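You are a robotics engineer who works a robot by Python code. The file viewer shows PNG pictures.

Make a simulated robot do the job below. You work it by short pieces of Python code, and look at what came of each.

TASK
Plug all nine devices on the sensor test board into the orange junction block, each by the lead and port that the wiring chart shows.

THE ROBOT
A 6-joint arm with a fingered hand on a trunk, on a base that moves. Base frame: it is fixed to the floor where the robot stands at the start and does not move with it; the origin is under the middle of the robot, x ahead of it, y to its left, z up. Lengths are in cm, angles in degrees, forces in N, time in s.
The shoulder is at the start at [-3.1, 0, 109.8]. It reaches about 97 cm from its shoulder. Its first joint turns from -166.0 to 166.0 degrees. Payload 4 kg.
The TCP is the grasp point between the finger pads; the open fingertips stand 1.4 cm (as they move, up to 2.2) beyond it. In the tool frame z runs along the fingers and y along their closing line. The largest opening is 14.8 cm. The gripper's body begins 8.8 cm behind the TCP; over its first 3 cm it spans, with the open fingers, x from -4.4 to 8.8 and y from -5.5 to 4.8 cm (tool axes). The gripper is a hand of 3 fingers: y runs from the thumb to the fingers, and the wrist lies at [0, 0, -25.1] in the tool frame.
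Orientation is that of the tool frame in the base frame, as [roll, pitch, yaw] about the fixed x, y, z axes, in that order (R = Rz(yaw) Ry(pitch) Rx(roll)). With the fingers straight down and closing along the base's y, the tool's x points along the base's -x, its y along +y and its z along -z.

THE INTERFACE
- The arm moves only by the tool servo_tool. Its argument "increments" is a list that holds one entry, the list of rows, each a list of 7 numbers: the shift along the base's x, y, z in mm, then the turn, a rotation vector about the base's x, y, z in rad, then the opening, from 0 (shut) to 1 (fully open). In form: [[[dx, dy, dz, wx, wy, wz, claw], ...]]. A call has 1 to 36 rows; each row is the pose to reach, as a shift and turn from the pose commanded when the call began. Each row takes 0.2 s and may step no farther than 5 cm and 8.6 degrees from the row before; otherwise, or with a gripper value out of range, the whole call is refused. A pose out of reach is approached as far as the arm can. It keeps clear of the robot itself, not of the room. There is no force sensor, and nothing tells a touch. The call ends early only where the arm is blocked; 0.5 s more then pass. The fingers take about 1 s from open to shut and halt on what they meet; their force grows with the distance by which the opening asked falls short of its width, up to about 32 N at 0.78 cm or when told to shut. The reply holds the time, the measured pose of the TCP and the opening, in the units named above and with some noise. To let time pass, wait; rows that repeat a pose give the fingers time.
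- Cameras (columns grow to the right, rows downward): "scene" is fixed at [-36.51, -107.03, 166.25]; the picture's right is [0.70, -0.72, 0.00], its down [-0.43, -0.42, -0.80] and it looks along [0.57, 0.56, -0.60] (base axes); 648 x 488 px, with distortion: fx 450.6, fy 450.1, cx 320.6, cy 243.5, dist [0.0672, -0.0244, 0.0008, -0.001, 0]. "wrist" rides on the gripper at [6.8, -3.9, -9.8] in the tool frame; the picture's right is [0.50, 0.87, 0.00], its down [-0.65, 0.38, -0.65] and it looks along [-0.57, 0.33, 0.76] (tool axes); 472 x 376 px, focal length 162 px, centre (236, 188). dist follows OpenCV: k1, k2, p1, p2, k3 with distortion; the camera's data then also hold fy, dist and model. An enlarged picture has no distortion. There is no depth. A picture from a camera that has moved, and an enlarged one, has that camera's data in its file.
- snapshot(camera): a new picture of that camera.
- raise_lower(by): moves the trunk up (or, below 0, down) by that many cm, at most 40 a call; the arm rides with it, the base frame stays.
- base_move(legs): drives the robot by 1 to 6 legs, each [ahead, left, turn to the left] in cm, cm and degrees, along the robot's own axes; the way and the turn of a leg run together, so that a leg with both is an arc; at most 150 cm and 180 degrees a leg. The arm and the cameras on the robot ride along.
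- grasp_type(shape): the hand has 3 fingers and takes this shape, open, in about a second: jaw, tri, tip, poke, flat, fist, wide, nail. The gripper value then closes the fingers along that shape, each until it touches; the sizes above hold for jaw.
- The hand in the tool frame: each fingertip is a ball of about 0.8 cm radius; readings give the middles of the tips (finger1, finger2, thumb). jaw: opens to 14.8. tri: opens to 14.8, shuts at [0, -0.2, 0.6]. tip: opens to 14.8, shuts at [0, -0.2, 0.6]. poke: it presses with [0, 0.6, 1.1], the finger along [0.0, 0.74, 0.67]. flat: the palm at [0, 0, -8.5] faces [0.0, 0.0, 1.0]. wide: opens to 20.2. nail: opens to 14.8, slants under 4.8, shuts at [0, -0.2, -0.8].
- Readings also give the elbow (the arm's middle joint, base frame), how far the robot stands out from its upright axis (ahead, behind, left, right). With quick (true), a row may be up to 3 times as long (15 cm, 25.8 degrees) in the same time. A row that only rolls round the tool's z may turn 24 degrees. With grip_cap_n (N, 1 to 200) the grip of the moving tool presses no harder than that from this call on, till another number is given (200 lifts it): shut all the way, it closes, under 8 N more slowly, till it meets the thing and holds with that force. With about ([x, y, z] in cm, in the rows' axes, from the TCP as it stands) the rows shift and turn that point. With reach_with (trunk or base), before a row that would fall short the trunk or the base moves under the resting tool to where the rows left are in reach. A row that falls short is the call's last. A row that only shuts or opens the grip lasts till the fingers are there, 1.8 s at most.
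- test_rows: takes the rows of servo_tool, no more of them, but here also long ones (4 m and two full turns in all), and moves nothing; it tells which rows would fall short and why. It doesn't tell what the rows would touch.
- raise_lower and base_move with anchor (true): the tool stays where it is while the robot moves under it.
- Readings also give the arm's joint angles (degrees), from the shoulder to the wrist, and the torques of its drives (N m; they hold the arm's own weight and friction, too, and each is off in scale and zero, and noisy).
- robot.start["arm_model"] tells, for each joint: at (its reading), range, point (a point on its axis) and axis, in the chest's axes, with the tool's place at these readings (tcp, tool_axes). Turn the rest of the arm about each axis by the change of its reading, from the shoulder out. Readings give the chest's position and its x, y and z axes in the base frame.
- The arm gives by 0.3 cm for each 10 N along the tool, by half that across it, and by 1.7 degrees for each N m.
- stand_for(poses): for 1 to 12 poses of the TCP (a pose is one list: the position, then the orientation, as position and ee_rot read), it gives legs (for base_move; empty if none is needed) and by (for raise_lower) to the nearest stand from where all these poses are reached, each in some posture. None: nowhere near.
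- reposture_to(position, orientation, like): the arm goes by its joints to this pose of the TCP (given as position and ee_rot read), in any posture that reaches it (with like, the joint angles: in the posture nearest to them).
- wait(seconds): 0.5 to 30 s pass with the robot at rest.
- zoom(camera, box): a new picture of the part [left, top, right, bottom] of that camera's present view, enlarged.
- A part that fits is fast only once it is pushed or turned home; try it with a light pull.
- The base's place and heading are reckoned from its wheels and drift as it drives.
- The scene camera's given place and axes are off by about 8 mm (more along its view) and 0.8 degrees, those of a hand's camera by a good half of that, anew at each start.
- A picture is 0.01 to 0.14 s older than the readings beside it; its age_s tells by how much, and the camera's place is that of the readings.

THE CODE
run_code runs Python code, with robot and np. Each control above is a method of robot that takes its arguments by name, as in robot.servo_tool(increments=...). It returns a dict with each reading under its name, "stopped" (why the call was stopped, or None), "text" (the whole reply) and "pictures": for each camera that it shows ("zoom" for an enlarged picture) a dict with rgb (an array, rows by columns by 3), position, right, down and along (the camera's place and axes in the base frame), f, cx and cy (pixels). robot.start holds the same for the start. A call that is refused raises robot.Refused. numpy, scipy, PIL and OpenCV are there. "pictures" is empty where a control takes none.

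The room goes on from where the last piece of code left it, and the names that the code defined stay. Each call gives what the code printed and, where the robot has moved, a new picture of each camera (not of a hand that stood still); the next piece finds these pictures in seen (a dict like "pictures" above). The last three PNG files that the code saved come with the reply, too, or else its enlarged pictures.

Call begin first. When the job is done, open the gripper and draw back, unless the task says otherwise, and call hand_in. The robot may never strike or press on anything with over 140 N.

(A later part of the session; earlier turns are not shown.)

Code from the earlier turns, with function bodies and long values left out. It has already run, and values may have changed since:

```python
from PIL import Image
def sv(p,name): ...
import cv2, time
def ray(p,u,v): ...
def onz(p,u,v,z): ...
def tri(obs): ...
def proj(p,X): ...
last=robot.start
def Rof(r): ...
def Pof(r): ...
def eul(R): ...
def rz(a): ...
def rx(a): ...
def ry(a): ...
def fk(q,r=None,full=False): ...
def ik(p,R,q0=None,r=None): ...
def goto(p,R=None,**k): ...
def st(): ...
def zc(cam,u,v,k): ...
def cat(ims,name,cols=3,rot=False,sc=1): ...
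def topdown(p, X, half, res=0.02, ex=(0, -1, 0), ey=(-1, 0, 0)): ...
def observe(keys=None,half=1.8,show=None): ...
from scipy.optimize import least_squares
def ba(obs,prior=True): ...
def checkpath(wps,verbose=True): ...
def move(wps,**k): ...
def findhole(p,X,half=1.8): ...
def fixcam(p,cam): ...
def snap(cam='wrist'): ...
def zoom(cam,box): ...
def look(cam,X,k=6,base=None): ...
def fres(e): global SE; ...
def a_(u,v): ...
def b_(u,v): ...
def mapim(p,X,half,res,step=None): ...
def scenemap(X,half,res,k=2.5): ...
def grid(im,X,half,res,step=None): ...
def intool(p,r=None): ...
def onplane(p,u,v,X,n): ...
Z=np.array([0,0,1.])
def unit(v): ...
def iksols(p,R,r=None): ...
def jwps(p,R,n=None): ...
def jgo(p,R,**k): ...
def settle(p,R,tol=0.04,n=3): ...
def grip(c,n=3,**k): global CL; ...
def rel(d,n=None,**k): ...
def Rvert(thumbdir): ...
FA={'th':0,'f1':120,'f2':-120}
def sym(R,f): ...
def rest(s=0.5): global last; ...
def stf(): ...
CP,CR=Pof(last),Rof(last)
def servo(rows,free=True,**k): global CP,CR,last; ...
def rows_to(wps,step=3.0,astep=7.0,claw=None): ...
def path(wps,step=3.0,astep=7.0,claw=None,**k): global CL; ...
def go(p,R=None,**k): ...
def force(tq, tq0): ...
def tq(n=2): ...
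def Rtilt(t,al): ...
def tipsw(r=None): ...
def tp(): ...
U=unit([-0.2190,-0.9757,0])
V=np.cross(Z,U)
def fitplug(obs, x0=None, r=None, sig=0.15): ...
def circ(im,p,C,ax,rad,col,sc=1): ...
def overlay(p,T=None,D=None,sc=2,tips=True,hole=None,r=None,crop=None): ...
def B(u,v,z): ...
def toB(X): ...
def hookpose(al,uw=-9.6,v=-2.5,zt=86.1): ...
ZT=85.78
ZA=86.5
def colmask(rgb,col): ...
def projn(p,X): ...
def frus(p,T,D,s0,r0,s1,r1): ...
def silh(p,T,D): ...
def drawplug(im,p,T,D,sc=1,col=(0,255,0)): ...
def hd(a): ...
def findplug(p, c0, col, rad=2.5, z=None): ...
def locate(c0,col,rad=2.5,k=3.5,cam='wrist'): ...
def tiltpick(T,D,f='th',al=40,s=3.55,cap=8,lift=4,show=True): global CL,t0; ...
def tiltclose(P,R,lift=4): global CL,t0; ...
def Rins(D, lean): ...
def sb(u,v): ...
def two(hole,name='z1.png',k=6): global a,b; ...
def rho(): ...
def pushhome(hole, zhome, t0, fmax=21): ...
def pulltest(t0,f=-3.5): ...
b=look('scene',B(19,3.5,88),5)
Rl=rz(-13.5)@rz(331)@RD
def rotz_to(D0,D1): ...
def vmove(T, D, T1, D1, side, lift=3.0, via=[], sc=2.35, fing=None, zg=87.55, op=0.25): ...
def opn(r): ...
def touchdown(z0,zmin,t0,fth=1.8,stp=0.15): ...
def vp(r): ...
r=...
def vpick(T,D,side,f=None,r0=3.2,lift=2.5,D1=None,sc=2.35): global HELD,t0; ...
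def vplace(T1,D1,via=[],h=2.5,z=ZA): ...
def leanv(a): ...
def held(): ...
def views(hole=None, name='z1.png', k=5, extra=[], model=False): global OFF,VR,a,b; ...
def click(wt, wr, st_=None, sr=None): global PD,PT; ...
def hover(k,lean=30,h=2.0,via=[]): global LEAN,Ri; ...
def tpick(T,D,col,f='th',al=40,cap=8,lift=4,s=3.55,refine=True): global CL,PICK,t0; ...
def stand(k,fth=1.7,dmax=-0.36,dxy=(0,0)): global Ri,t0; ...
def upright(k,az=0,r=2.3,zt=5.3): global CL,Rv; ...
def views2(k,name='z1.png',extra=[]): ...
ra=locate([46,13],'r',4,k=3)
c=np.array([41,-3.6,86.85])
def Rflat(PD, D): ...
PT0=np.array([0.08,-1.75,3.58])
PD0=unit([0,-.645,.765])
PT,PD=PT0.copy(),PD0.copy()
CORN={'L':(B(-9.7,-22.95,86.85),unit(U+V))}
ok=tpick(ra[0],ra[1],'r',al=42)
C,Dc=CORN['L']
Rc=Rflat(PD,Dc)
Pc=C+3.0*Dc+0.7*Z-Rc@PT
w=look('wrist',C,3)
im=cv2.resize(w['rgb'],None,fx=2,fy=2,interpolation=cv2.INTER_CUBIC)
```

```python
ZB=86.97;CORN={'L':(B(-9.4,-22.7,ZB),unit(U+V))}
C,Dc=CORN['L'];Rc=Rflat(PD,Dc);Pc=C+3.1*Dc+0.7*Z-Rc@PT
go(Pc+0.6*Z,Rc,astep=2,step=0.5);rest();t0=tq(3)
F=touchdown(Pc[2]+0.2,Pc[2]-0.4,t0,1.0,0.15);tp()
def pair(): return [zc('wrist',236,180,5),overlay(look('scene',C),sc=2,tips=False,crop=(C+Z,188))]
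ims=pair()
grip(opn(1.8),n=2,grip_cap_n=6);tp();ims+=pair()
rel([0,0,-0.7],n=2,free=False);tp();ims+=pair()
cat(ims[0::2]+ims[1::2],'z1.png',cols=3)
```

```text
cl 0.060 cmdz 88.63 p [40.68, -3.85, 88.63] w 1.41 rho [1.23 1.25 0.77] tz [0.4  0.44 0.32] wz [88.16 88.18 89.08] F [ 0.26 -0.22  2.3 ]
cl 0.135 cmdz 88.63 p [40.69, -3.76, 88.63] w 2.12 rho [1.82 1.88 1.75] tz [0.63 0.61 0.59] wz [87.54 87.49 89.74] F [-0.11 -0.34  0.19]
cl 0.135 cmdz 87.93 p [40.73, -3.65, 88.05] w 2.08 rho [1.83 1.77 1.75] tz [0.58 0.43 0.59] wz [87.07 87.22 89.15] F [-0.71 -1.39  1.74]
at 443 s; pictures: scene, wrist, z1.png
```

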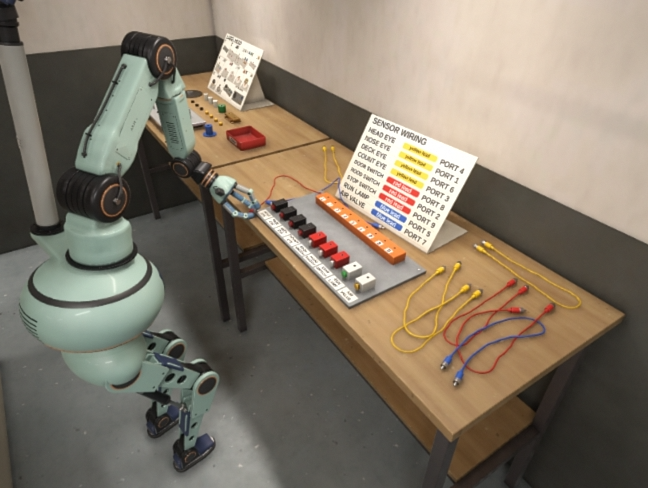

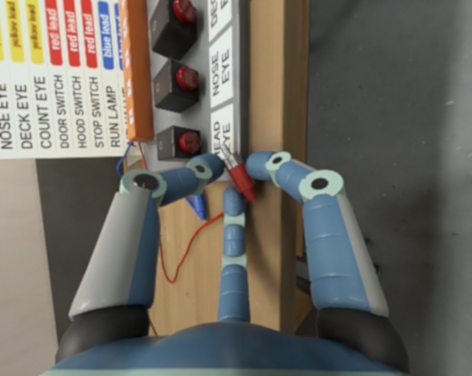

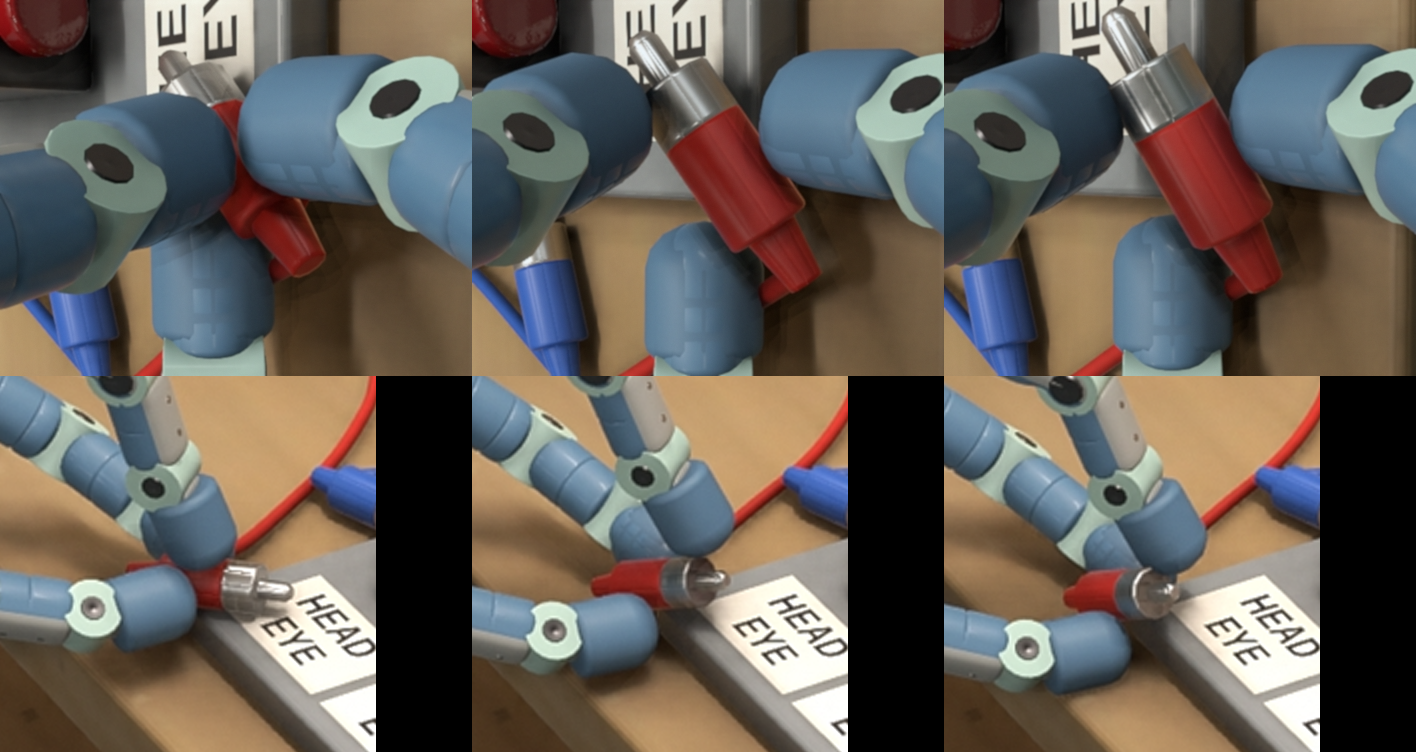

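```python
ims=[]
for c_ in (0.11,0.085,0.05):
    grip(c_,n=2);tp();ims+=pair()
rel([0,0,1.5],n=3,free=False);tp();ims+=pair()
cat(ims[0::2]+ims[1::2],'z1.png',cols=4)
```

```text
cl 0.110 cmdz 87.93 p [40.76, -3.63, 88.01] w 1.63 rho [1.59 1.11 1.48] tz [0.51 0.37 0.45] wz [87.07 87.43 88.97] F [ 1.09 -0.54 -0.25]
cl 0.085 cmdz 87.93 p [40.75, -3.64, 88.03] w 1.48 rho [1.52 1.09 1.48] tz [0.66 0.35 0.45] wz [86.97 87.45 88.99] F [0.36 0.3  1.1 ]
cl 0.050 cmdz 87.93 p [40.75, -3.62, 88.03] w 1.42 rho [1.52 1.09 1.49] tz [0.66 0.47 0.58] wz [86.97 87.33 88.93] F [0.81 0.27 0.79]
cl 0.050 cmdz 89.43 p [40.82, -3.85, 89.3] w 1.33 rho [1.53 0.97 1.31] tz [0.65 0.41 0.45] wz [88.21 88.75 90.12] F [-0.06 -0.32 -0.31]
at 448 s; pictures: scene, wrist, z1.png
```

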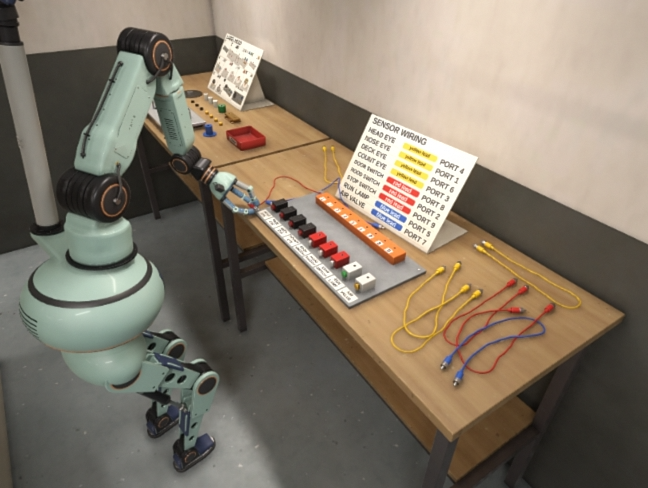

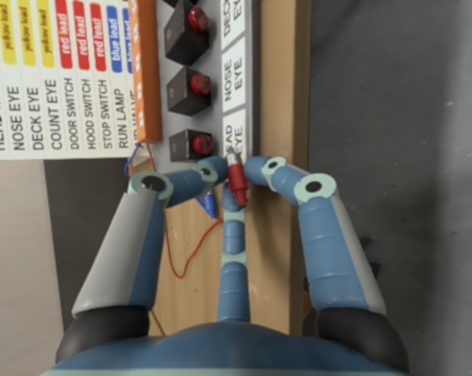

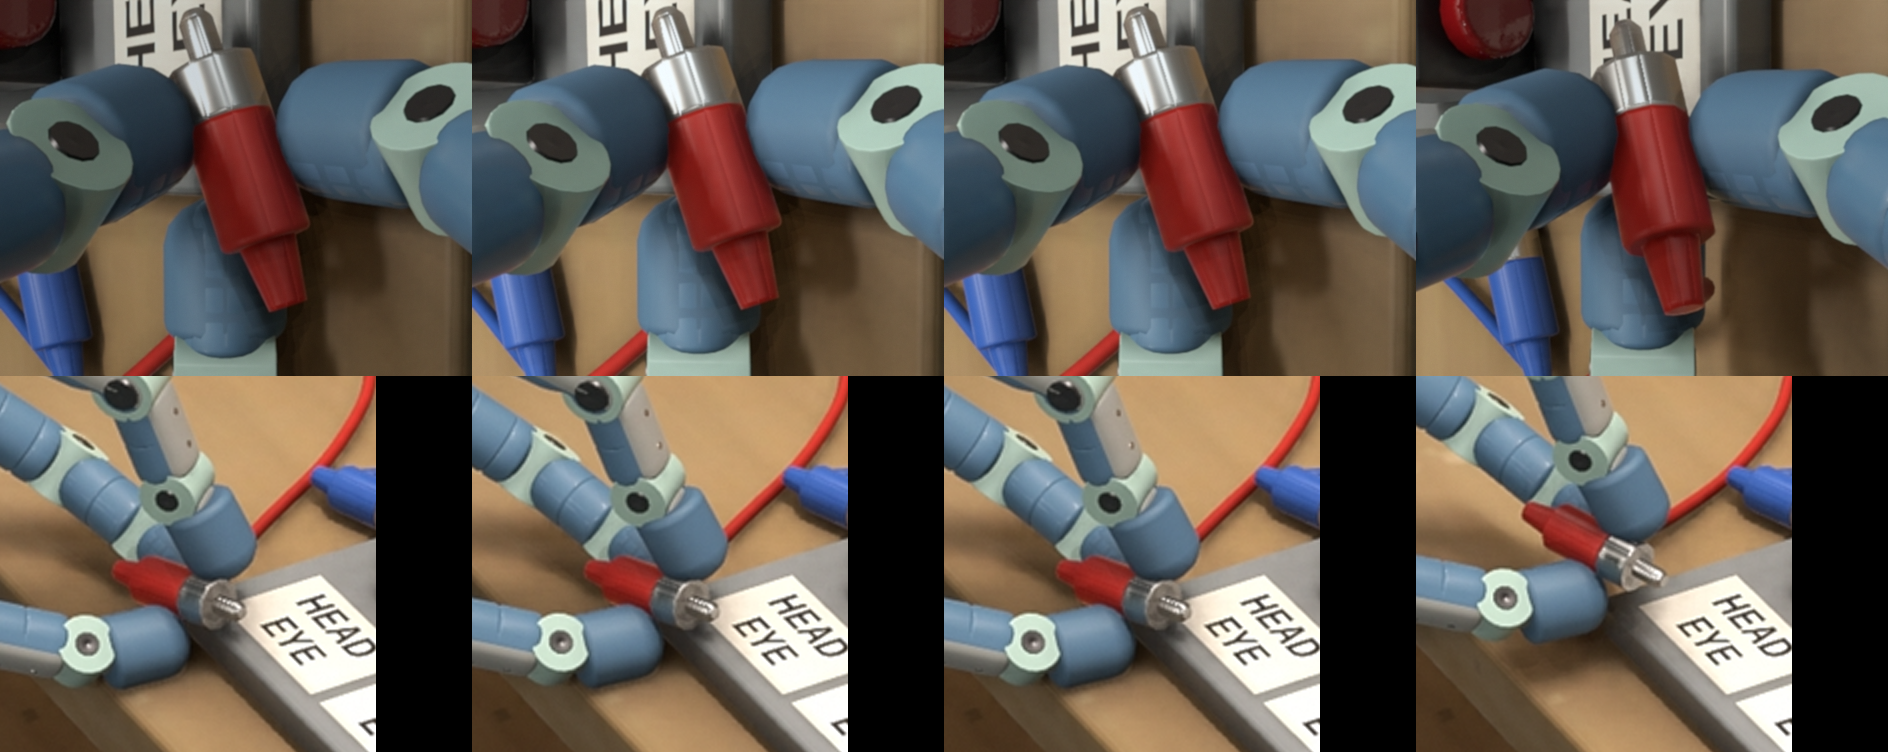

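```python
Rq=CR.copy()
go(CP+3*Z,Rq,step=1);Rq=rz(-35)@Rq
for p in ([50,8,96],[54,20,104],[54,26,116],[54,28,124]):
    jgo(p,Rq,step=2);print(rho())
    if not held(): break
sv(zoom('scene',[200,110,380,240]),'z1.png')
```

```text
[1.4  0.95 1.39]
[1.32 0.83 1.28]
Traceback (most recent call last):
  File "code62", line 5, in <module>
    jgo(p,Rq,step=2);print(rho())
    ~~~^^^^^^^^^^^^^
  File "code16", line 19, in jgo
    def jgo(p,R,**k): return move(jwps(np.array(p,float),R),**k)
                                  ~~~~^^^^^^^^^^^^^^^^^^^^^
  File "code16", line 16, in jwps
    assert q1 is not None,'no ik'
           ^^^^^^^^^^^^^^
AssertionError: no ik
at 454 s; pictures: scene, wrist
```

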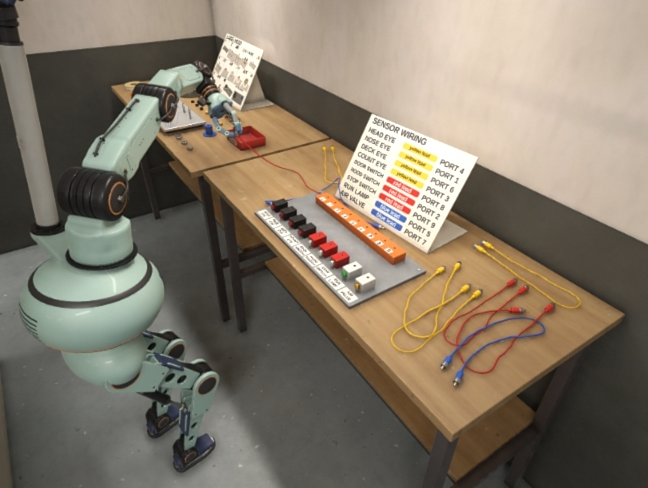

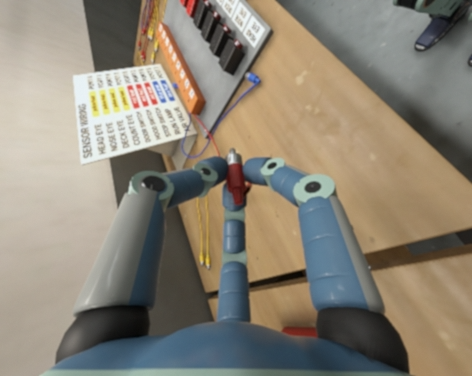

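```python
Rq=rz(50)@Rq
for p in ([52,23,110],[50,27,118],[49,29,123]):
    jgo(p,Rq,step=2);print(rho())
    if not held(): break
sv(zoom('scene',[200,90,400,240]),'z1.png')
```

```text
[1.32 0.83 1.28]
[1.32 0.8  1.28]
[1.32 0.8  1.28]
at 460 s; pictures: scene, wrist, z1.png
```

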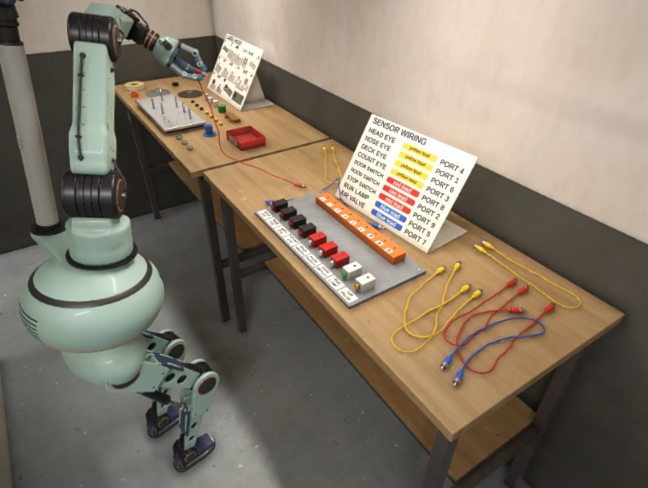

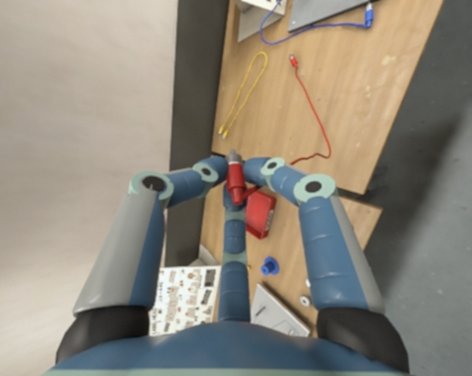

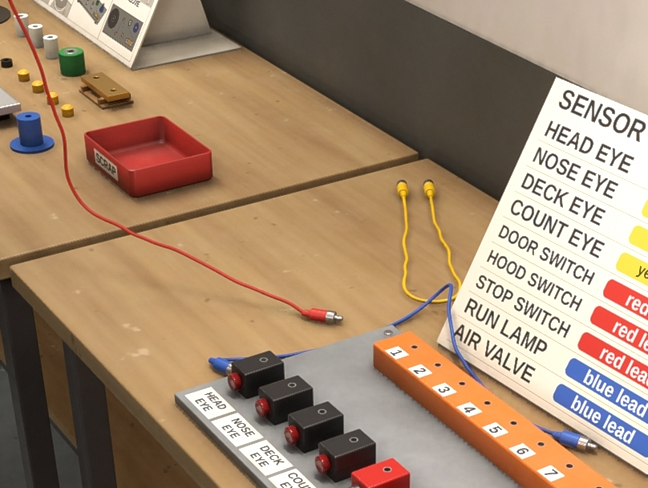

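```python
Rq=Rtilt(hd(np.radians(-85)),42)
jgo([52,20,108],rz(25)@Rq,step=2.5);jgo([51,12,95],Rq,step=2);go([51,7,89.5],Rq,step=1.5);go([51,6.5,88.2],Rq,step=0.7);print(rho())
grip(0.22,n=3);rel([0,0,6],n=4)
def fingertest(f):
    # one finger hooks the block's front wall near port 8; the others close in the air above it
    R=sym(Rins(unit([0,-np.sin(.7),np.cos(.7)]),leanv(20)),f)
    R0=Rins(unit([0,-np.sin(.7),np.cos(.7)]),leanv(20))
    return R,R0
print(iksols(B(25,-2,92),fingertest('th')[0]),iksols(B(25,-2,92),fingertest('f1')[0]),iksols(B(25,-2,92),fingertest('f2')[0]))
sv(zoom('scene',[200,120,360,240]),'z1.png')
```

```text
[1.32 0.8  1.28]
[  47.99   44.05    0.     80.6    64.65   42.62 -101.13] [ 47.99  44.05   0.    80.61  64.65  42.62 138.88] [47.99 44.05  0.   80.6  64.63 42.62 18.9 ]
at 472 s; pictures: scene, wrist, z1.png
```

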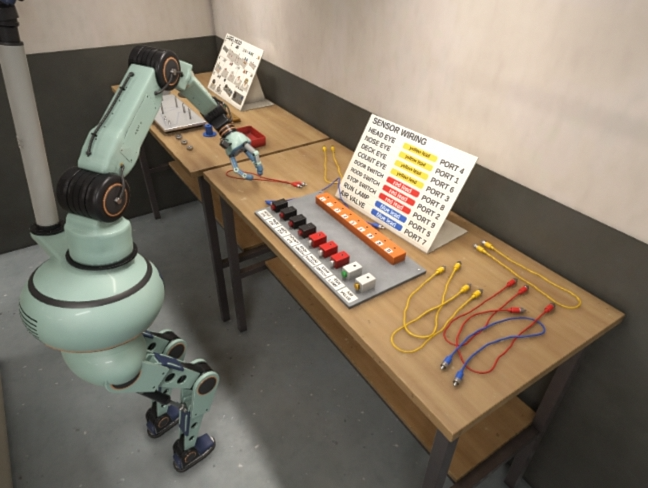

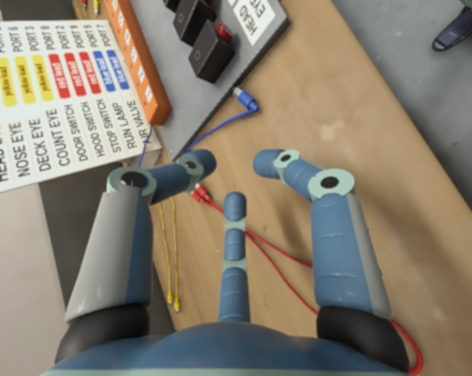

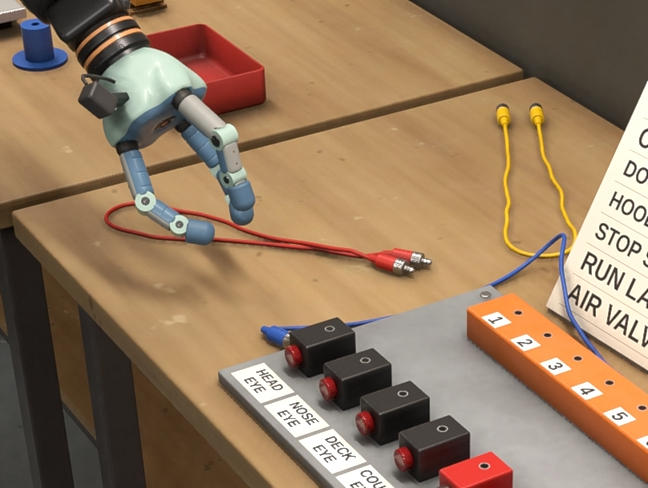

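```python
res_={}
for f in ('th','f2'):
    R0=Rins(unit([0,-np.sin(.44),np.cos(.44)]),-V);R=sym(R0,f)
    P=B(-17,-27.0,84.6)-R0@np.array([0,-5.0,1.0]);print(f,P,iksols(P,R))
    jgo(P+7*Z,R,claw=opn(6.8));go(P,R,step=1.5);rest();t0=tq(3)
    for cap,rr in [(8,5.6),(8,5.0),(8,4.6),(8,4.0),(8,3.0),(8,0.8),(4,0.8),(14,0.8)]:
        grip(opn(rr),n=3,grip_cap_n=cap);rest();F=force(tq(2),t0)
        print(' cap',cap,'asked r',rr,'w',last['grip_width'],'rho',rho(),'F in tool',R0.T@F)
    grip(opn(6.8),n=3,grip_cap_n=8);go(P+8*Z,R)
```

```text
th [42.19  3.41 87.63] [  -9.68   17.58    0.    133.78 -109.26   11.27  129.29]
 cap 8 asked r 5.6 w 9.67 rho [5.48 5.61 5.71] F in tool [0.19 0.4  0.07]
 cap 8 asked r 5.0 w 8.32 rho [4.99 4.95 5.1 ] F in tool [-0.02  0.18  0.04]
 cap 8 asked r 4.6 w 7.6 rho [4.7  4.55 4.61] F in tool [ 0.09  0.13 -0.46]
 cap 8 asked r 4.0 w 6.52 rho [3.89 3.93 3.94] F in tool [ 0.19 -0.01  0.06]
 cap 8 asked r 3.0 w 4.39 rho [2.99 2.95 3.22] F in tool [  0.27 -11.    -4.09]
 cap 8 asked r 0.8 w 2.6 rho [0.67 0.42 3.57] F in tool [ 0.25 -4.8  -1.83]
 cap 4 asked r 0.8 w 2.61 rho [0.78 0.35 3.57] F in tool [ 0.12 -4.55 -1.8 ]
 cap 14 asked r 0.8 w 2.63 rho [0.67 0.35 3.48] F in tool [-0.04 -5.47 -1.04]
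f2 [42.19  3.41 87.63] [  -9.38   17.66    0.    133.9  -110.9    11.22 -109.3 ]
 cap 8 asked r 5.6 w 9.59 rho [5.57 5.59 5.6 ] F in tool [-0.14 -0.18 -0.59]
 cap 8 asked r 5.0 w 8.4 rho [4.96 4.86 4.95] F in tool [ 0.07  0.02 -0.13]
 cap 8 asked r 4.6 w 7.59 rho [4.6  4.53 4.56] F in tool [-0.25  0.02 -0.52]
 cap 8 asked r 4.0 w 6.42 rho [4.05 4.01 4.04] F in tool [ 0.06 -0.19 -1.24]
 cap 8 asked r 3.0 w 4.44 rho [3.01 3.38 3.02] F in tool [ 0.01 -8.6  -3.6 ]
 cap 8 asked r 0.8 w 1.4 rho [0.48 3.75 0.8 ] F in tool [-0.21 -3.75 -1.73]
 cap 4 asked r 0.8 w 1.39 rho [0.48 3.7  0.8 ] F in tool [ 0.04 -3.73 -2.27]
 cap 14 asked r 0.8 w 1.35 rho [0.48 3.66 0.7 ] F in tool [ 0.17 -3.74 -0.86]
BAD err 0.02 min [ -10.    6.    0.  132.  -87.   11. -174.] max [ -10.   14.    0.  133.  -48.   15. -133.] end [ -10.    6.    0.  132.  -48.   15. -174.]
Traceback (most recent call last):
  File "code65", line 10, in <module>
    grip(opn(6.8),n=3,grip_cap_n=8);go(P+8*Z,R)
                                    ~~^^^^^^^^^
  File "code22", line 35, in go
    def go(p,R=None,**k): return move([(np.array(p,float),CR if R is None else R)],**k)
                                 ~~~~^^^^^^^^^^^^^^^^^^^^^^^^^^^^^^^^^^^^^^^^^^^^^^^^^^
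  File "code10", line 21, in move
    assert checkpath(wps,False),'path check failed'
           ~~~~~~~~~^^^^^^^^^^^
AssertionError: path check failed
at 540 s; pictures: scene, wrist
```

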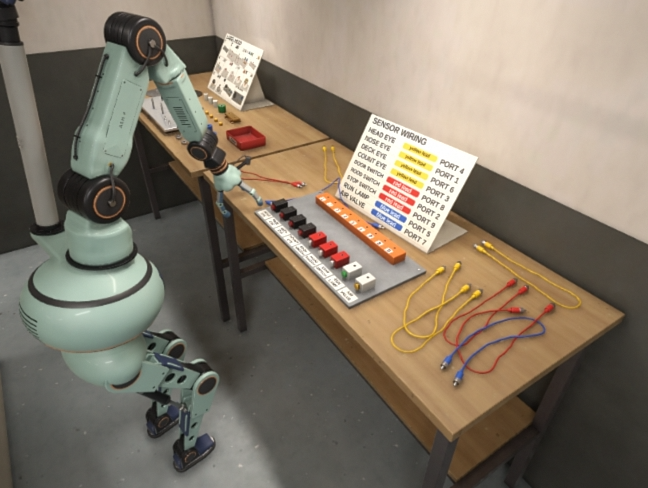

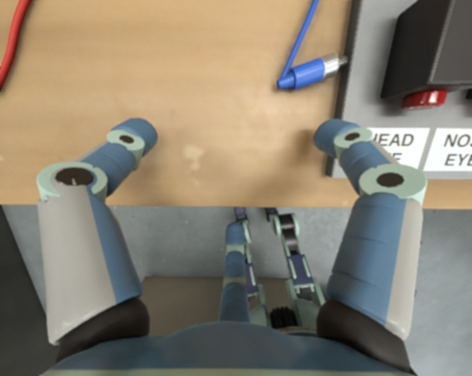

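```python
go(CP+1.5*Z-1*V);go(CP+7*Z,rz(-13)@ry(22)@rz(13)@CR);st()
jgo([58,0,97],Rl,claw=0.8);rest()
c=np.array([61,0,ZA]);w=look('wrist',c,2.5);cat([mapim(w,c,7.9,0.025)],'z1.png')
```

```text
BAD err 0.01 min [  -9.   11.    0.  116.  -42.   12. -220.] max [  -5.   12.    0.  131.   -3.   41. -178.] end [  -5.   11.    0.  116.   -3.   41. -220.]
Traceback (most recent call last):
  File "code66", line 2, in <module>
    go(CP+1.5*Z-1*V);go(CP+7*Z,rz(-13)@ry(22)@rz(13)@CR);st()
                     ~~^^^^^^^^^^^^^^^^^^^^^^^^^^^^^^^^^
  File "code22", line 35, in go
    def go(p,R=None,**k): return move([(np.array(p,float),CR if R is None else R)],**k)
                                 ~~~~^^^^^^^^^^^^^^^^^^^^^^^^^^^^^^^^^^^^^^^^^^^^^^^^^^
  File "code10", line 21, in move
    assert checkpath(wps,False),'path check failed'
           ~~~~~~~~~^^^^^^^^^^^
AssertionError: path check failed
at 541 s; pictures: scene, wrist
```

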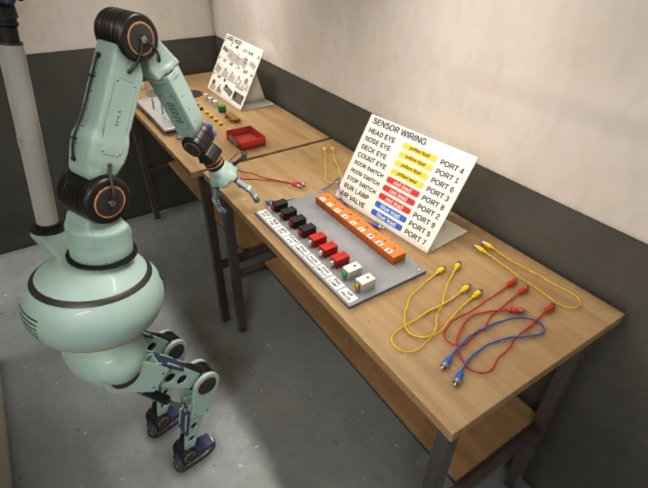

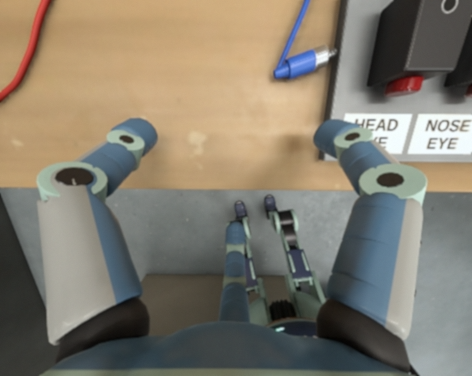

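```python
def lift_joint(d):
    q=np.array(last['joint angles'],float);p0,R0=fk(q)
    def f(x): qq=q.copy();qq[[0,1,3]]=x;return fk(qq)[0]-p0-d
    q[[0,1,3]]=least_squares(f,q[[0,1,3]]).x
    return go(CP+d,fk(q)[1]@R0.T@CR)
lift_joint(np.array([-0.5,0,9]));st()
jgo([58,0,97],Rl,claw=0.8);rest()
c=np.array([61,0,ZA]);w=look('wrist',c,2.5);cat([mapim(w,c,7.9,0.025)],'z1.png')
```

```text
t 542.1 p [40.51, 3.64, 98.05] rot [-157.7, -26.8, -48.9] w 11.72 q [-10.8, -0.9, 0.0, 140.9, -100.8, 11.3, -118.7] base [-0.04, 0.28, -0.2]
at 549 s; pictures: scene, wrist, z1.png
```

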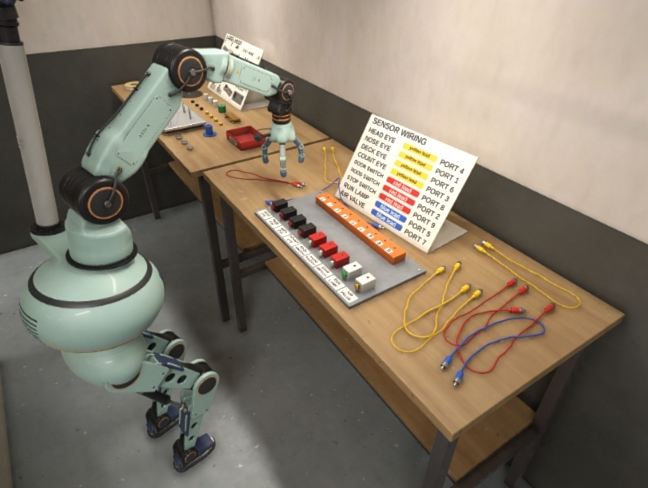

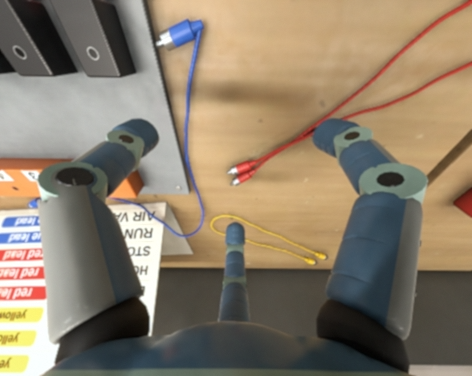

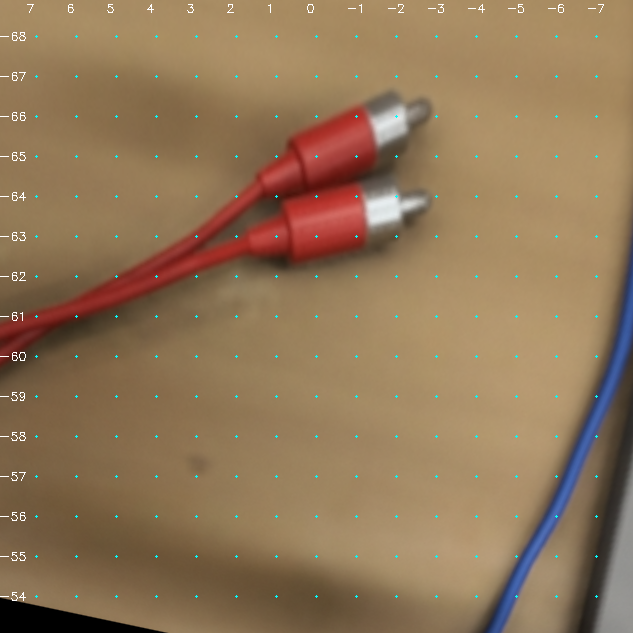

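```python
def sweep(pts,az,f=None,tilt=12,zs=86.85,up=5,stp=1.0):
    # one fingertip of the open hand follows pts; az: heading from that finger to the hand's middle
    a=np.radians(tilt);R0=Rins(np.array([0,-np.sin(a),np.cos(a)]),-hd(np.radians(az)))
    off=R0@np.array([0,-8.2,0.62]);Ps=[np.array([p[0],p[1],p[2] if len(p)>2 else zs])-off for p in pts];best=None
    for ff in ([f] if f else FA):
        qs=[iksols(p,sym(R0,ff)) for p in (Ps[0]+up*Z,Ps[0],Ps[-1])]
        if any(q is None for q in qs) or np.ptp([q[6] for q in qs])>150: continue
        c=abs(qs[0][6]-last['joint angles'][6])+0.5*abs(qs[0][6])
        if best is None or c<best[0]: best=(c,ff)
    assert best,'no ik'
    R=sym(R0,best[1]);jgo(Ps[0]+up*Z,R,claw=1.0);go(Ps[0]+2.2*Z,R);rest();t0=tq(2)
    for p in Ps:
        go(p,R,step=stp,free=False);print(' sweep',p+off,force(tq(1),t0))
    go(CP+up*Z,R)
sweep([(64.4,-0.9,88.0),(63.6,-1.1,87.3),(62.5,-1.2),(58,-1.2)],az=140)
jgo([56,0,97],Rl,claw=0.8);rest()
c=np.array([60,0,ZA]);w=look('wrist',c,2.2);cat([mapim(w,c,7.9,0.03)],'z1.png')
```

```text
sweep [64.4 -0.9 88. ] [-0.25 -0.1  -0.42]
 sweep [63.6 -1.1 87.3] [ 2.69 -0.02  6.15]
 sweep [62.5  -1.2  86.85] [ 5.33 -0.65 13.73]
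 sweep [58.   -1.2  86.85] [ 0.6  -0.34  3.15]
at 560 s; pictures: scene, wrist, z1.png
```

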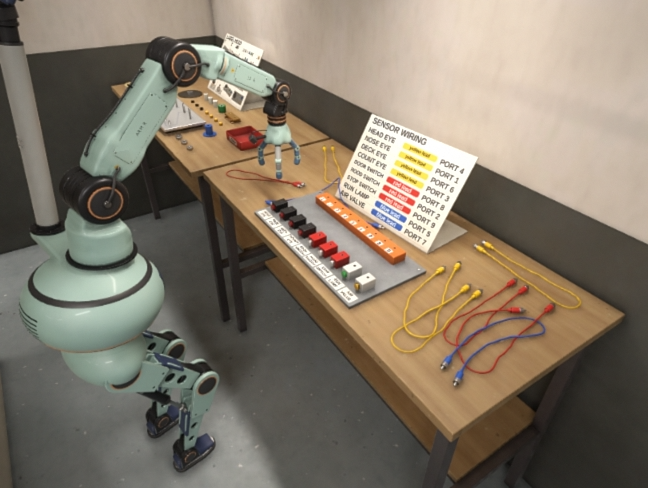

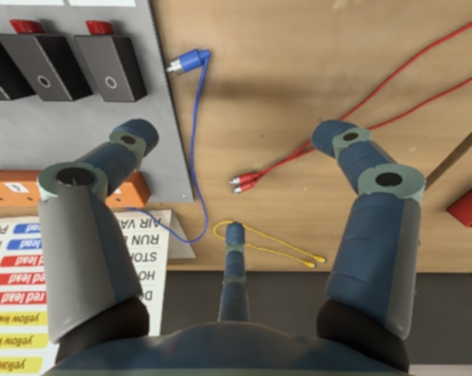

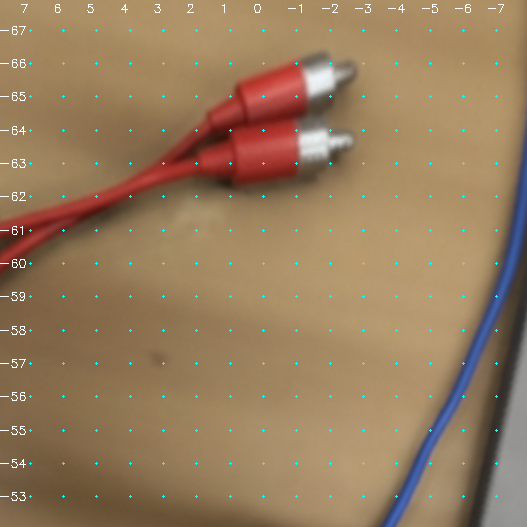

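```python
sweep([(64.7,-4.6,87.0),(64.7,-3.0,87.0),(63.5,-2.6,87.0),(62,-2.0,87.0),(60.5,-0.8,87.0),(59.8,0.2,87.0)],az=140,stp=0.7)
jgo([56,0,97],Rl,claw=0.8);rest()
c=np.array([60,0,ZA]);w=look('wrist',c,2.2);cat([mapim(w,c,7.9,0.03)],'z1.png')
```

```text
sweep [64.7 -4.6 87. ] [-0.27 -0.3  -0.45]
 sweep [64.7 -3.  87. ] [-0.02 -0.67  0.16]
 sweep [63.5 -2.6 87. ] [ 0.1  -0.17  1.06]
 sweep [62. -2. 87.] [ 0.26 -0.6   1.17]
 sweep [60.5 -0.8 87. ] [ 0.54 -0.44  2.93]
 sweep [59.8  0.2 87. ] [ 0.47 -0.72  2.87]
at 572 s; pictures: scene, wrist, z1.png
```

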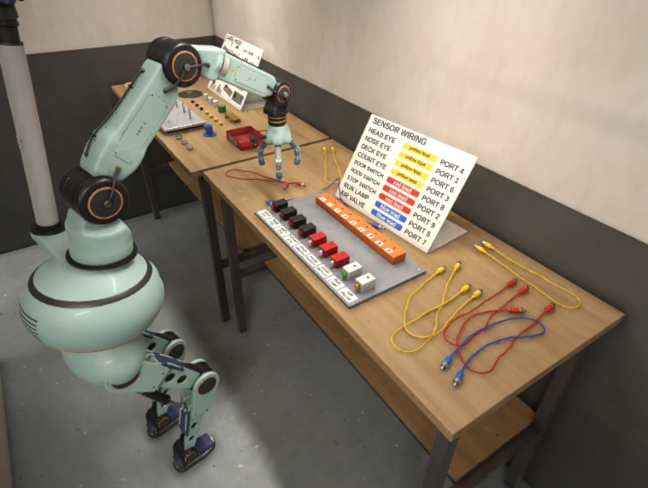

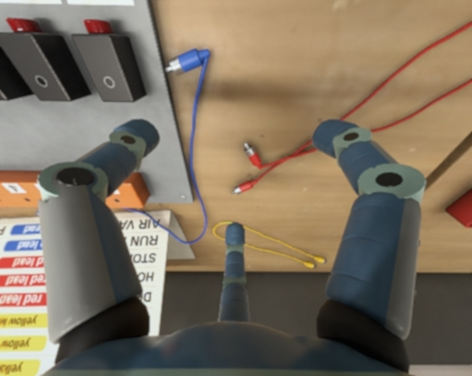

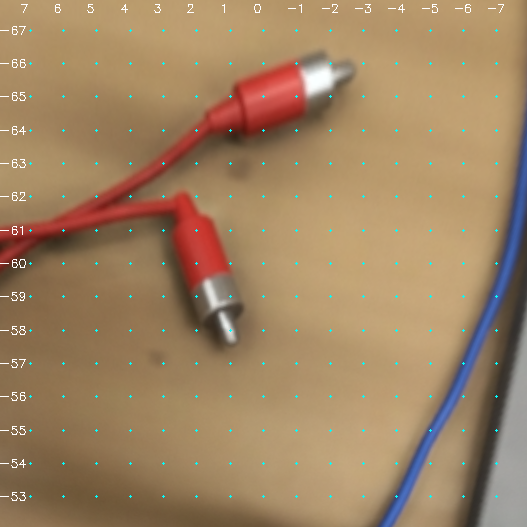

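```python
ra=locate([64.8,0],'r',1.2,k=4);T,D=ra[:2]
R=sym(Rtilt(D,40),'f1');P=T-3.55*D;P[2]=87.35;print(iksols(P,R))
jgo(P+[0,0,7],R,claw=0.2,grip_cap_n=10);go(P+[0,0,2.6],R);rest()
r=locate(T-2.8*D,'r',1.0,4);T=0.5*(T+r[0]);P=T-3.55*D;P[2]=87.35
go(P+[0,0,1.0],R,step=0.7);t0=tq(2);tp()
grip(0.15,n=2);rel([0,0,P[2]+0.3-CP[2]],free=False);tp();ims=[r[3]]
for c_,dz in [(0.125,.15),(0.10,.05),(0.075,0)]:
    CL=c_;servo([[0,0,(P[2]+dz-CP[2])*10,0,0,0,CL]]*2,free=False);tp();ims.append(zc('wrist',236,180,4))
cat(ims,'z1.png',cols=4)
```

```text
plug r tip [65.82 -2.75 86.5 ] dir -70.1 fit 0.93
None
Traceback (most recent call last):
  File "code70", line 4, in <module>
    jgo(P+[0,0,7],R,claw=0.2,grip_cap_n=10);go(P+[0,0,2.6],R);rest()
    ~~~^^^^^^^^^^^^^^^^^^^^^^^^^^^^^^^^^^^^
  File "code16", line 19, in jgo
    def jgo(p,R,**k): return move(jwps(np.array(p,float),R),**k)
                                  ~~~~^^^^^^^^^^^^^^^^^^^^^
  File "code16", line 16, in jwps
    assert q1 is not None,'no ik'
           ^^^^^^^^^^^^^^
AssertionError: no ik
at 572 s; pictures: 1197_zoom.png
```

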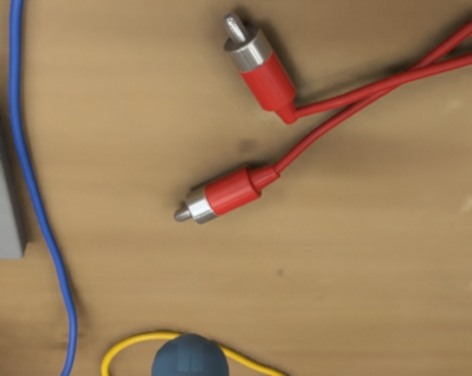

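```python
for hdg in (-100,-90,-80,-70,-60,-50,-40):
    D_=hd(np.radians(hdg));print(hdg,ik(T-2.8*D-0.75*D_+0.85*Z,sym(Rtilt(D_,40),'f1'),[-15,60,0,50,-50,80,170])[0])
```

```text
-100 [-15.47  75.91   0.    21.35 -46.52  96.97 179.03]
-90 [-16.33  70.46   0.    33.46 -49.79  87.9  177.91]
-80 [-16.9   61.24   0.    53.3  -54.71  75.12 180.88]
-70 [-16.99  55.11   0.    66.78 -61.26  64.76 182.61]
-60 [-16.52  50.26   0.    77.63 -69.49  55.5  184.75]
-50 [-15.42  46.3    0.    86.67 -79.77  47.14 187.96]
-40 [-13.61  43.08   0.    94.16 -92.69  39.71 192.86]
at 572 s; pictures: none, as the robot has not moved
```

```python
rb=locate([60,1.7],'r',1.2,k=4)
if vpick(rb[0],rb[1],side=-1,f='f1' if iksols(np.array([60,2,87.5]),sym(Rvert(-np.cross(Z,rb[1])),'f1')) is not None else 'f2',r0=2.6):
    for p in ([56,8,98],[52,12,112],[50,14,100]):
        go(p,step=2.5);print(rho())
    vplace([44,7],hd(np.radians(-160)))
jgo([50,4,99],Rl,claw=0.8);rest()
Image.fromarray(scenemap([58,8,ZT+0.3],22,0.08,k=4)).save('z2.png')
```

```text
plug r tip [57.46  0.85 86.5 ] dir -159.6 fit 0.95
vpick f1 z 87.40 F 2.6 [1.77 1.59 1.4 ] [1.77 1.47 1.4 ] w 1.67
[1.77 1.47 1.32]
[1.77 1.47 1.32]
[1.61 1.47 1.32]
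 place [1.61 1.47 1.32]
at 598 s; pictures: scene, wrist, z2.png
```

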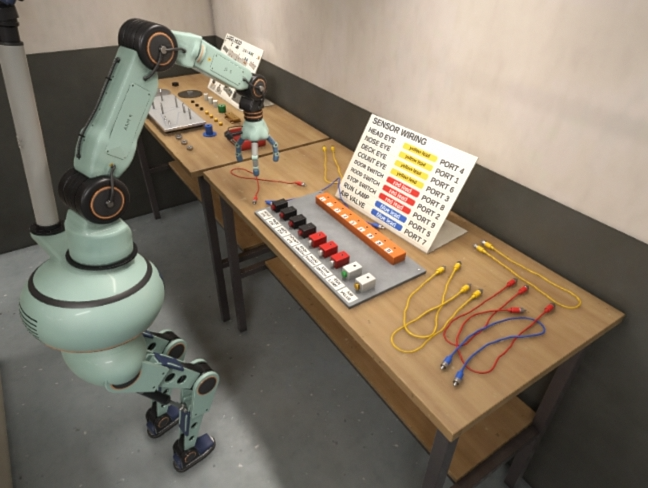

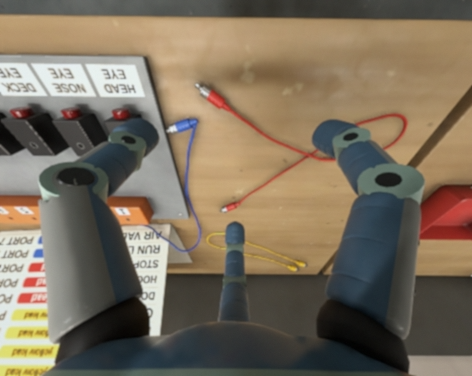

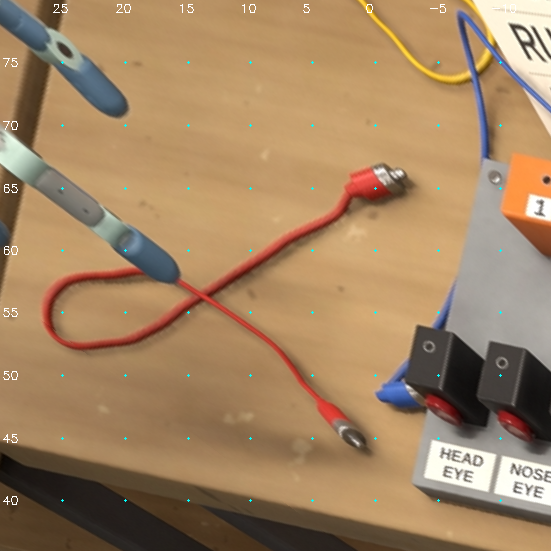

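```python
ra=locate([46.5,3],'r',2,k=4);T,D=ra[:2]
R=sym(Rtilt(D,40),'f1');P=T-3.55*D;P[2]=87.35;print(iksols(P,R))
jgo(P+[0,0,7],sym(Rtilt(D,48),'f1'),claw=0.2,grip_cap_n=10);go(P+[0,0,2.6],R);rest()
r=locate(T-2.8*D,'r',1.0,4);T=0.5*(T+r[0]);P=T-3.55*D;P[2]=87.35
go(P+[0,0,1.0],R,step=0.7);t0=tq(2);tp()
grip(0.15,n=2);rel([0,0,P[2]+0.3-CP[2]],free=False);tp();ims=[r[3]]
for c_,dz in [(0.125,.15),(0.10,.05),(0.075,0)]:
    CL=c_;servo([[0,0,(P[2]+dz-CP[2])*10,0,0,0,CL]]*2,free=False);tp();ims.append(zc('wrist',236,180,4))
rel([0,0,2.5],n=5,free=False);tp();ims.append(zc('wrist',236,180,4));ims.append(overlay(look('scene',CP),sc=2,tips=False,crop=(CP,188)))
cat(ims,'z1.png',cols=3)
```

```text
plug r tip [44.6  -1.31 86.5 ] dir -129.6 fit 0.94
[ -14.67   55.57    0.     65.54  -28.37   94.48 -145.57]
plug r tip [47.55  3.87 86.5 ] dir 61.8 fit 0.37
cl 0.200 cmdz 88.36 p [48.15, 4.05, 88.4] w 3.06 rho [2.28 2.29 2.32] tz [0.59 0.64 0.63] wz [89.76 87.05 87.12] F [-0.23 -0.15 -0.55]
cl 0.150 cmdz 87.65 p [48.26, 3.89, 87.92] w 2.07 rho [1.98 1.86 1.7 ] tz [0.65 0.64 0.53] wz [89.01 86.84 86.95] F [ 0.26 -1.42  7.21]
cl 0.125 cmdz 87.50 p [48.36, 3.95, 87.63] w 1.87 rho [1.65 1.46 1.32] tz [0.65 0.42 0.4 ] wz [88.47 86.88 86.82] F [-1.84  0.33  8.17]
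cl 0.100 cmdz 87.40 p [48.33, 4.07, 87.33] w 1.51 rho [0.73 0.81 1.06] tz [0.22 0.36 0.37] wz [87.75 86.85 86.69] F [0.43 0.37 2.79]
cl 0.075 cmdz 87.35 p [48.45, 4.04, 87.44] w 1.13 rho [0.84 0.98 0.89] tz [0.39 0.44 0.33] wz [87.83 86.79 86.89] F [ 0.2  -0.15  3.68]
cl 0.075 cmdz 89.85 p [48.39, 4.1, 89.77] w 1.1 rho [1.38 1.31 1.24] tz [0.5  0.62 0.58] wz [90.5  88.88 88.89] F [ 0.03  0.22 -0.2 ]
at 621 s; pictures: scene, wrist, z1.png
```

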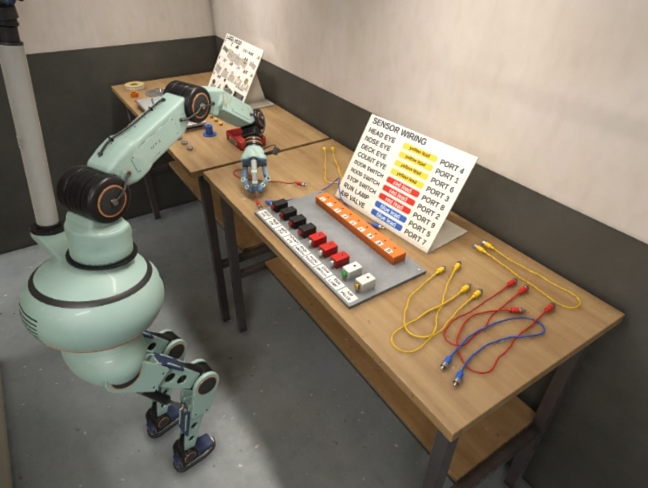

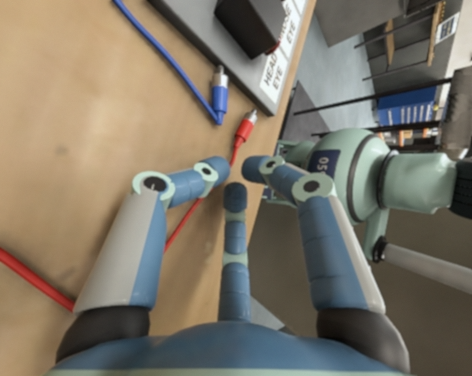

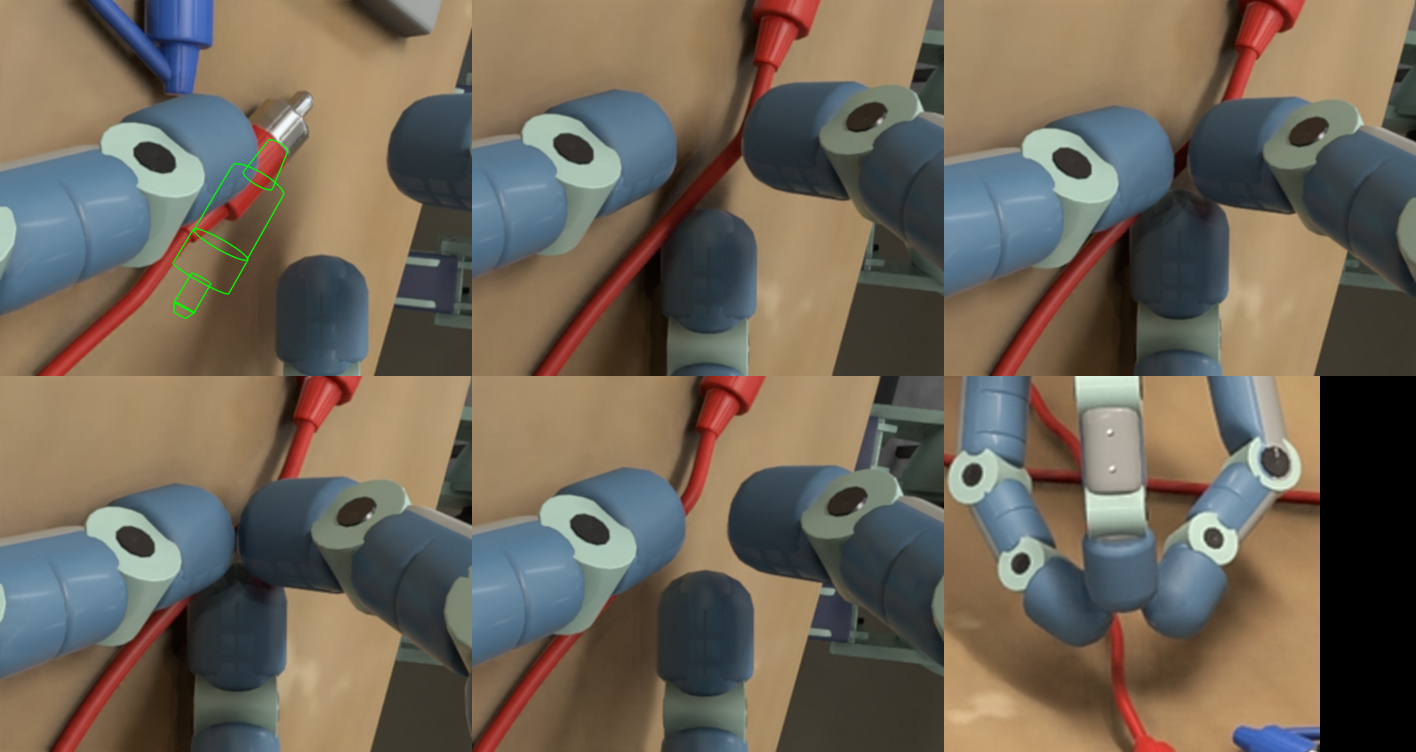

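```python
go(CP+4*Z,sym(Rtilt(D,55),'f1'),claw=0.6);rest(1)
ra=locate([46,0.5],'r',3,k=4);T,D=ra[:2]
cat([ra[3],look('scene',T)],'z1.png')
```

```text
plug r tip [44.1  -3.63 86.5 ] dir -115.3 fit 0.92
at 623 s; pictures: scene, wrist, z1.png
```

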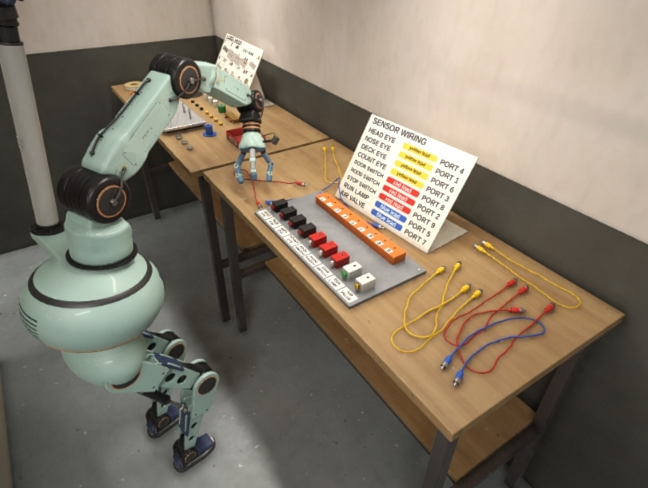

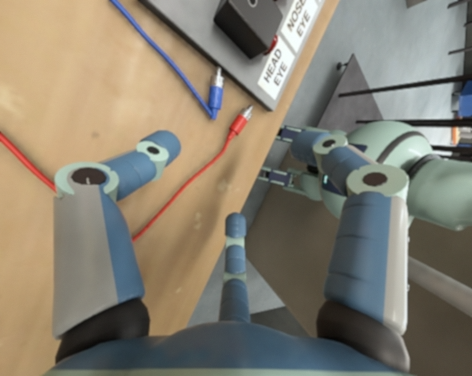

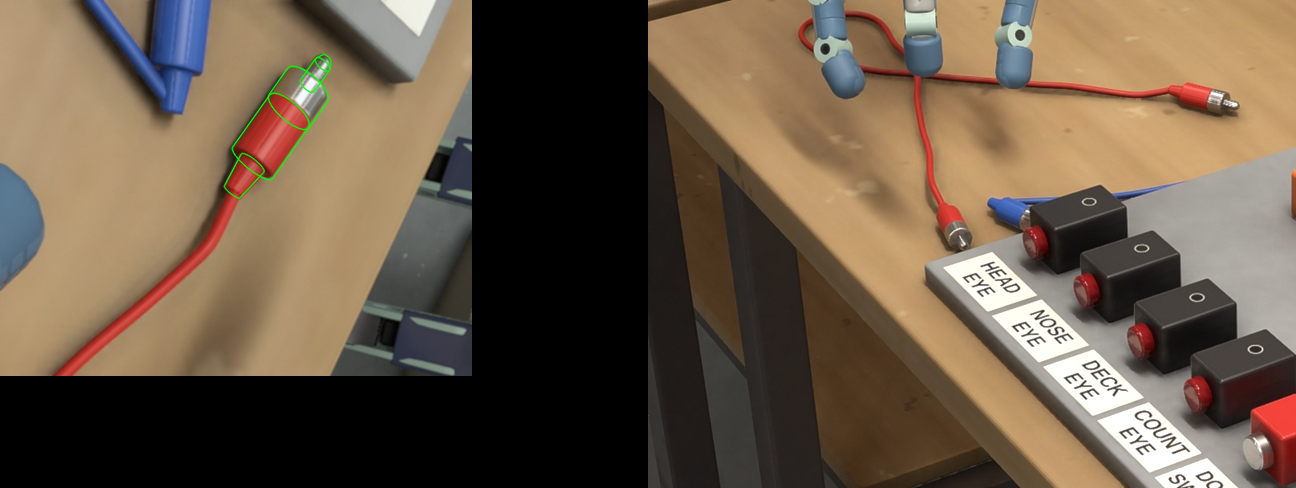

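```python
sweep([(48.0,1.3,87.1),(47.7,-0.3,87.1),(48.5,-1.5,87.1),(52.5,-2.2,87.1)],az=80,stp=0.8)
jgo([50,2,97],Rl,claw=0.8);rest(1)
ra=locate([45.5,-1],'r',3,k=3);rb=locate([53,-4],'b',4,k=3);cat([ra[3],rb[3]],'z1.png')
print(iksols(ra[0]-3.55*ra[1]+.85*Z,sym(Rtilt(ra[1],40),'f1')))
```

```text
sweep [48.   1.3 87.1] [ 0.33  0.53 -1.05]
 sweep [47.7 -0.3 87.1] [0.24 0.56 0.11]
 sweep [48.5 -1.5 87.1] [ 0.58  0.29 -0.84]
 sweep [52.5 -2.2 87.1] [ 0.42  0.57 -3.66]
plug r tip [43.73 -3.48 86.5 ] dir -114.5 fit 0.94
plug b tip [50.47 -5.71 86.5 ] dir -50.2 fit 0.84
[ -17.03   48.22    0.     82.57  -37.55   82.11 -148.12]
at 636 s; pictures: scene, wrist, z1.png
```

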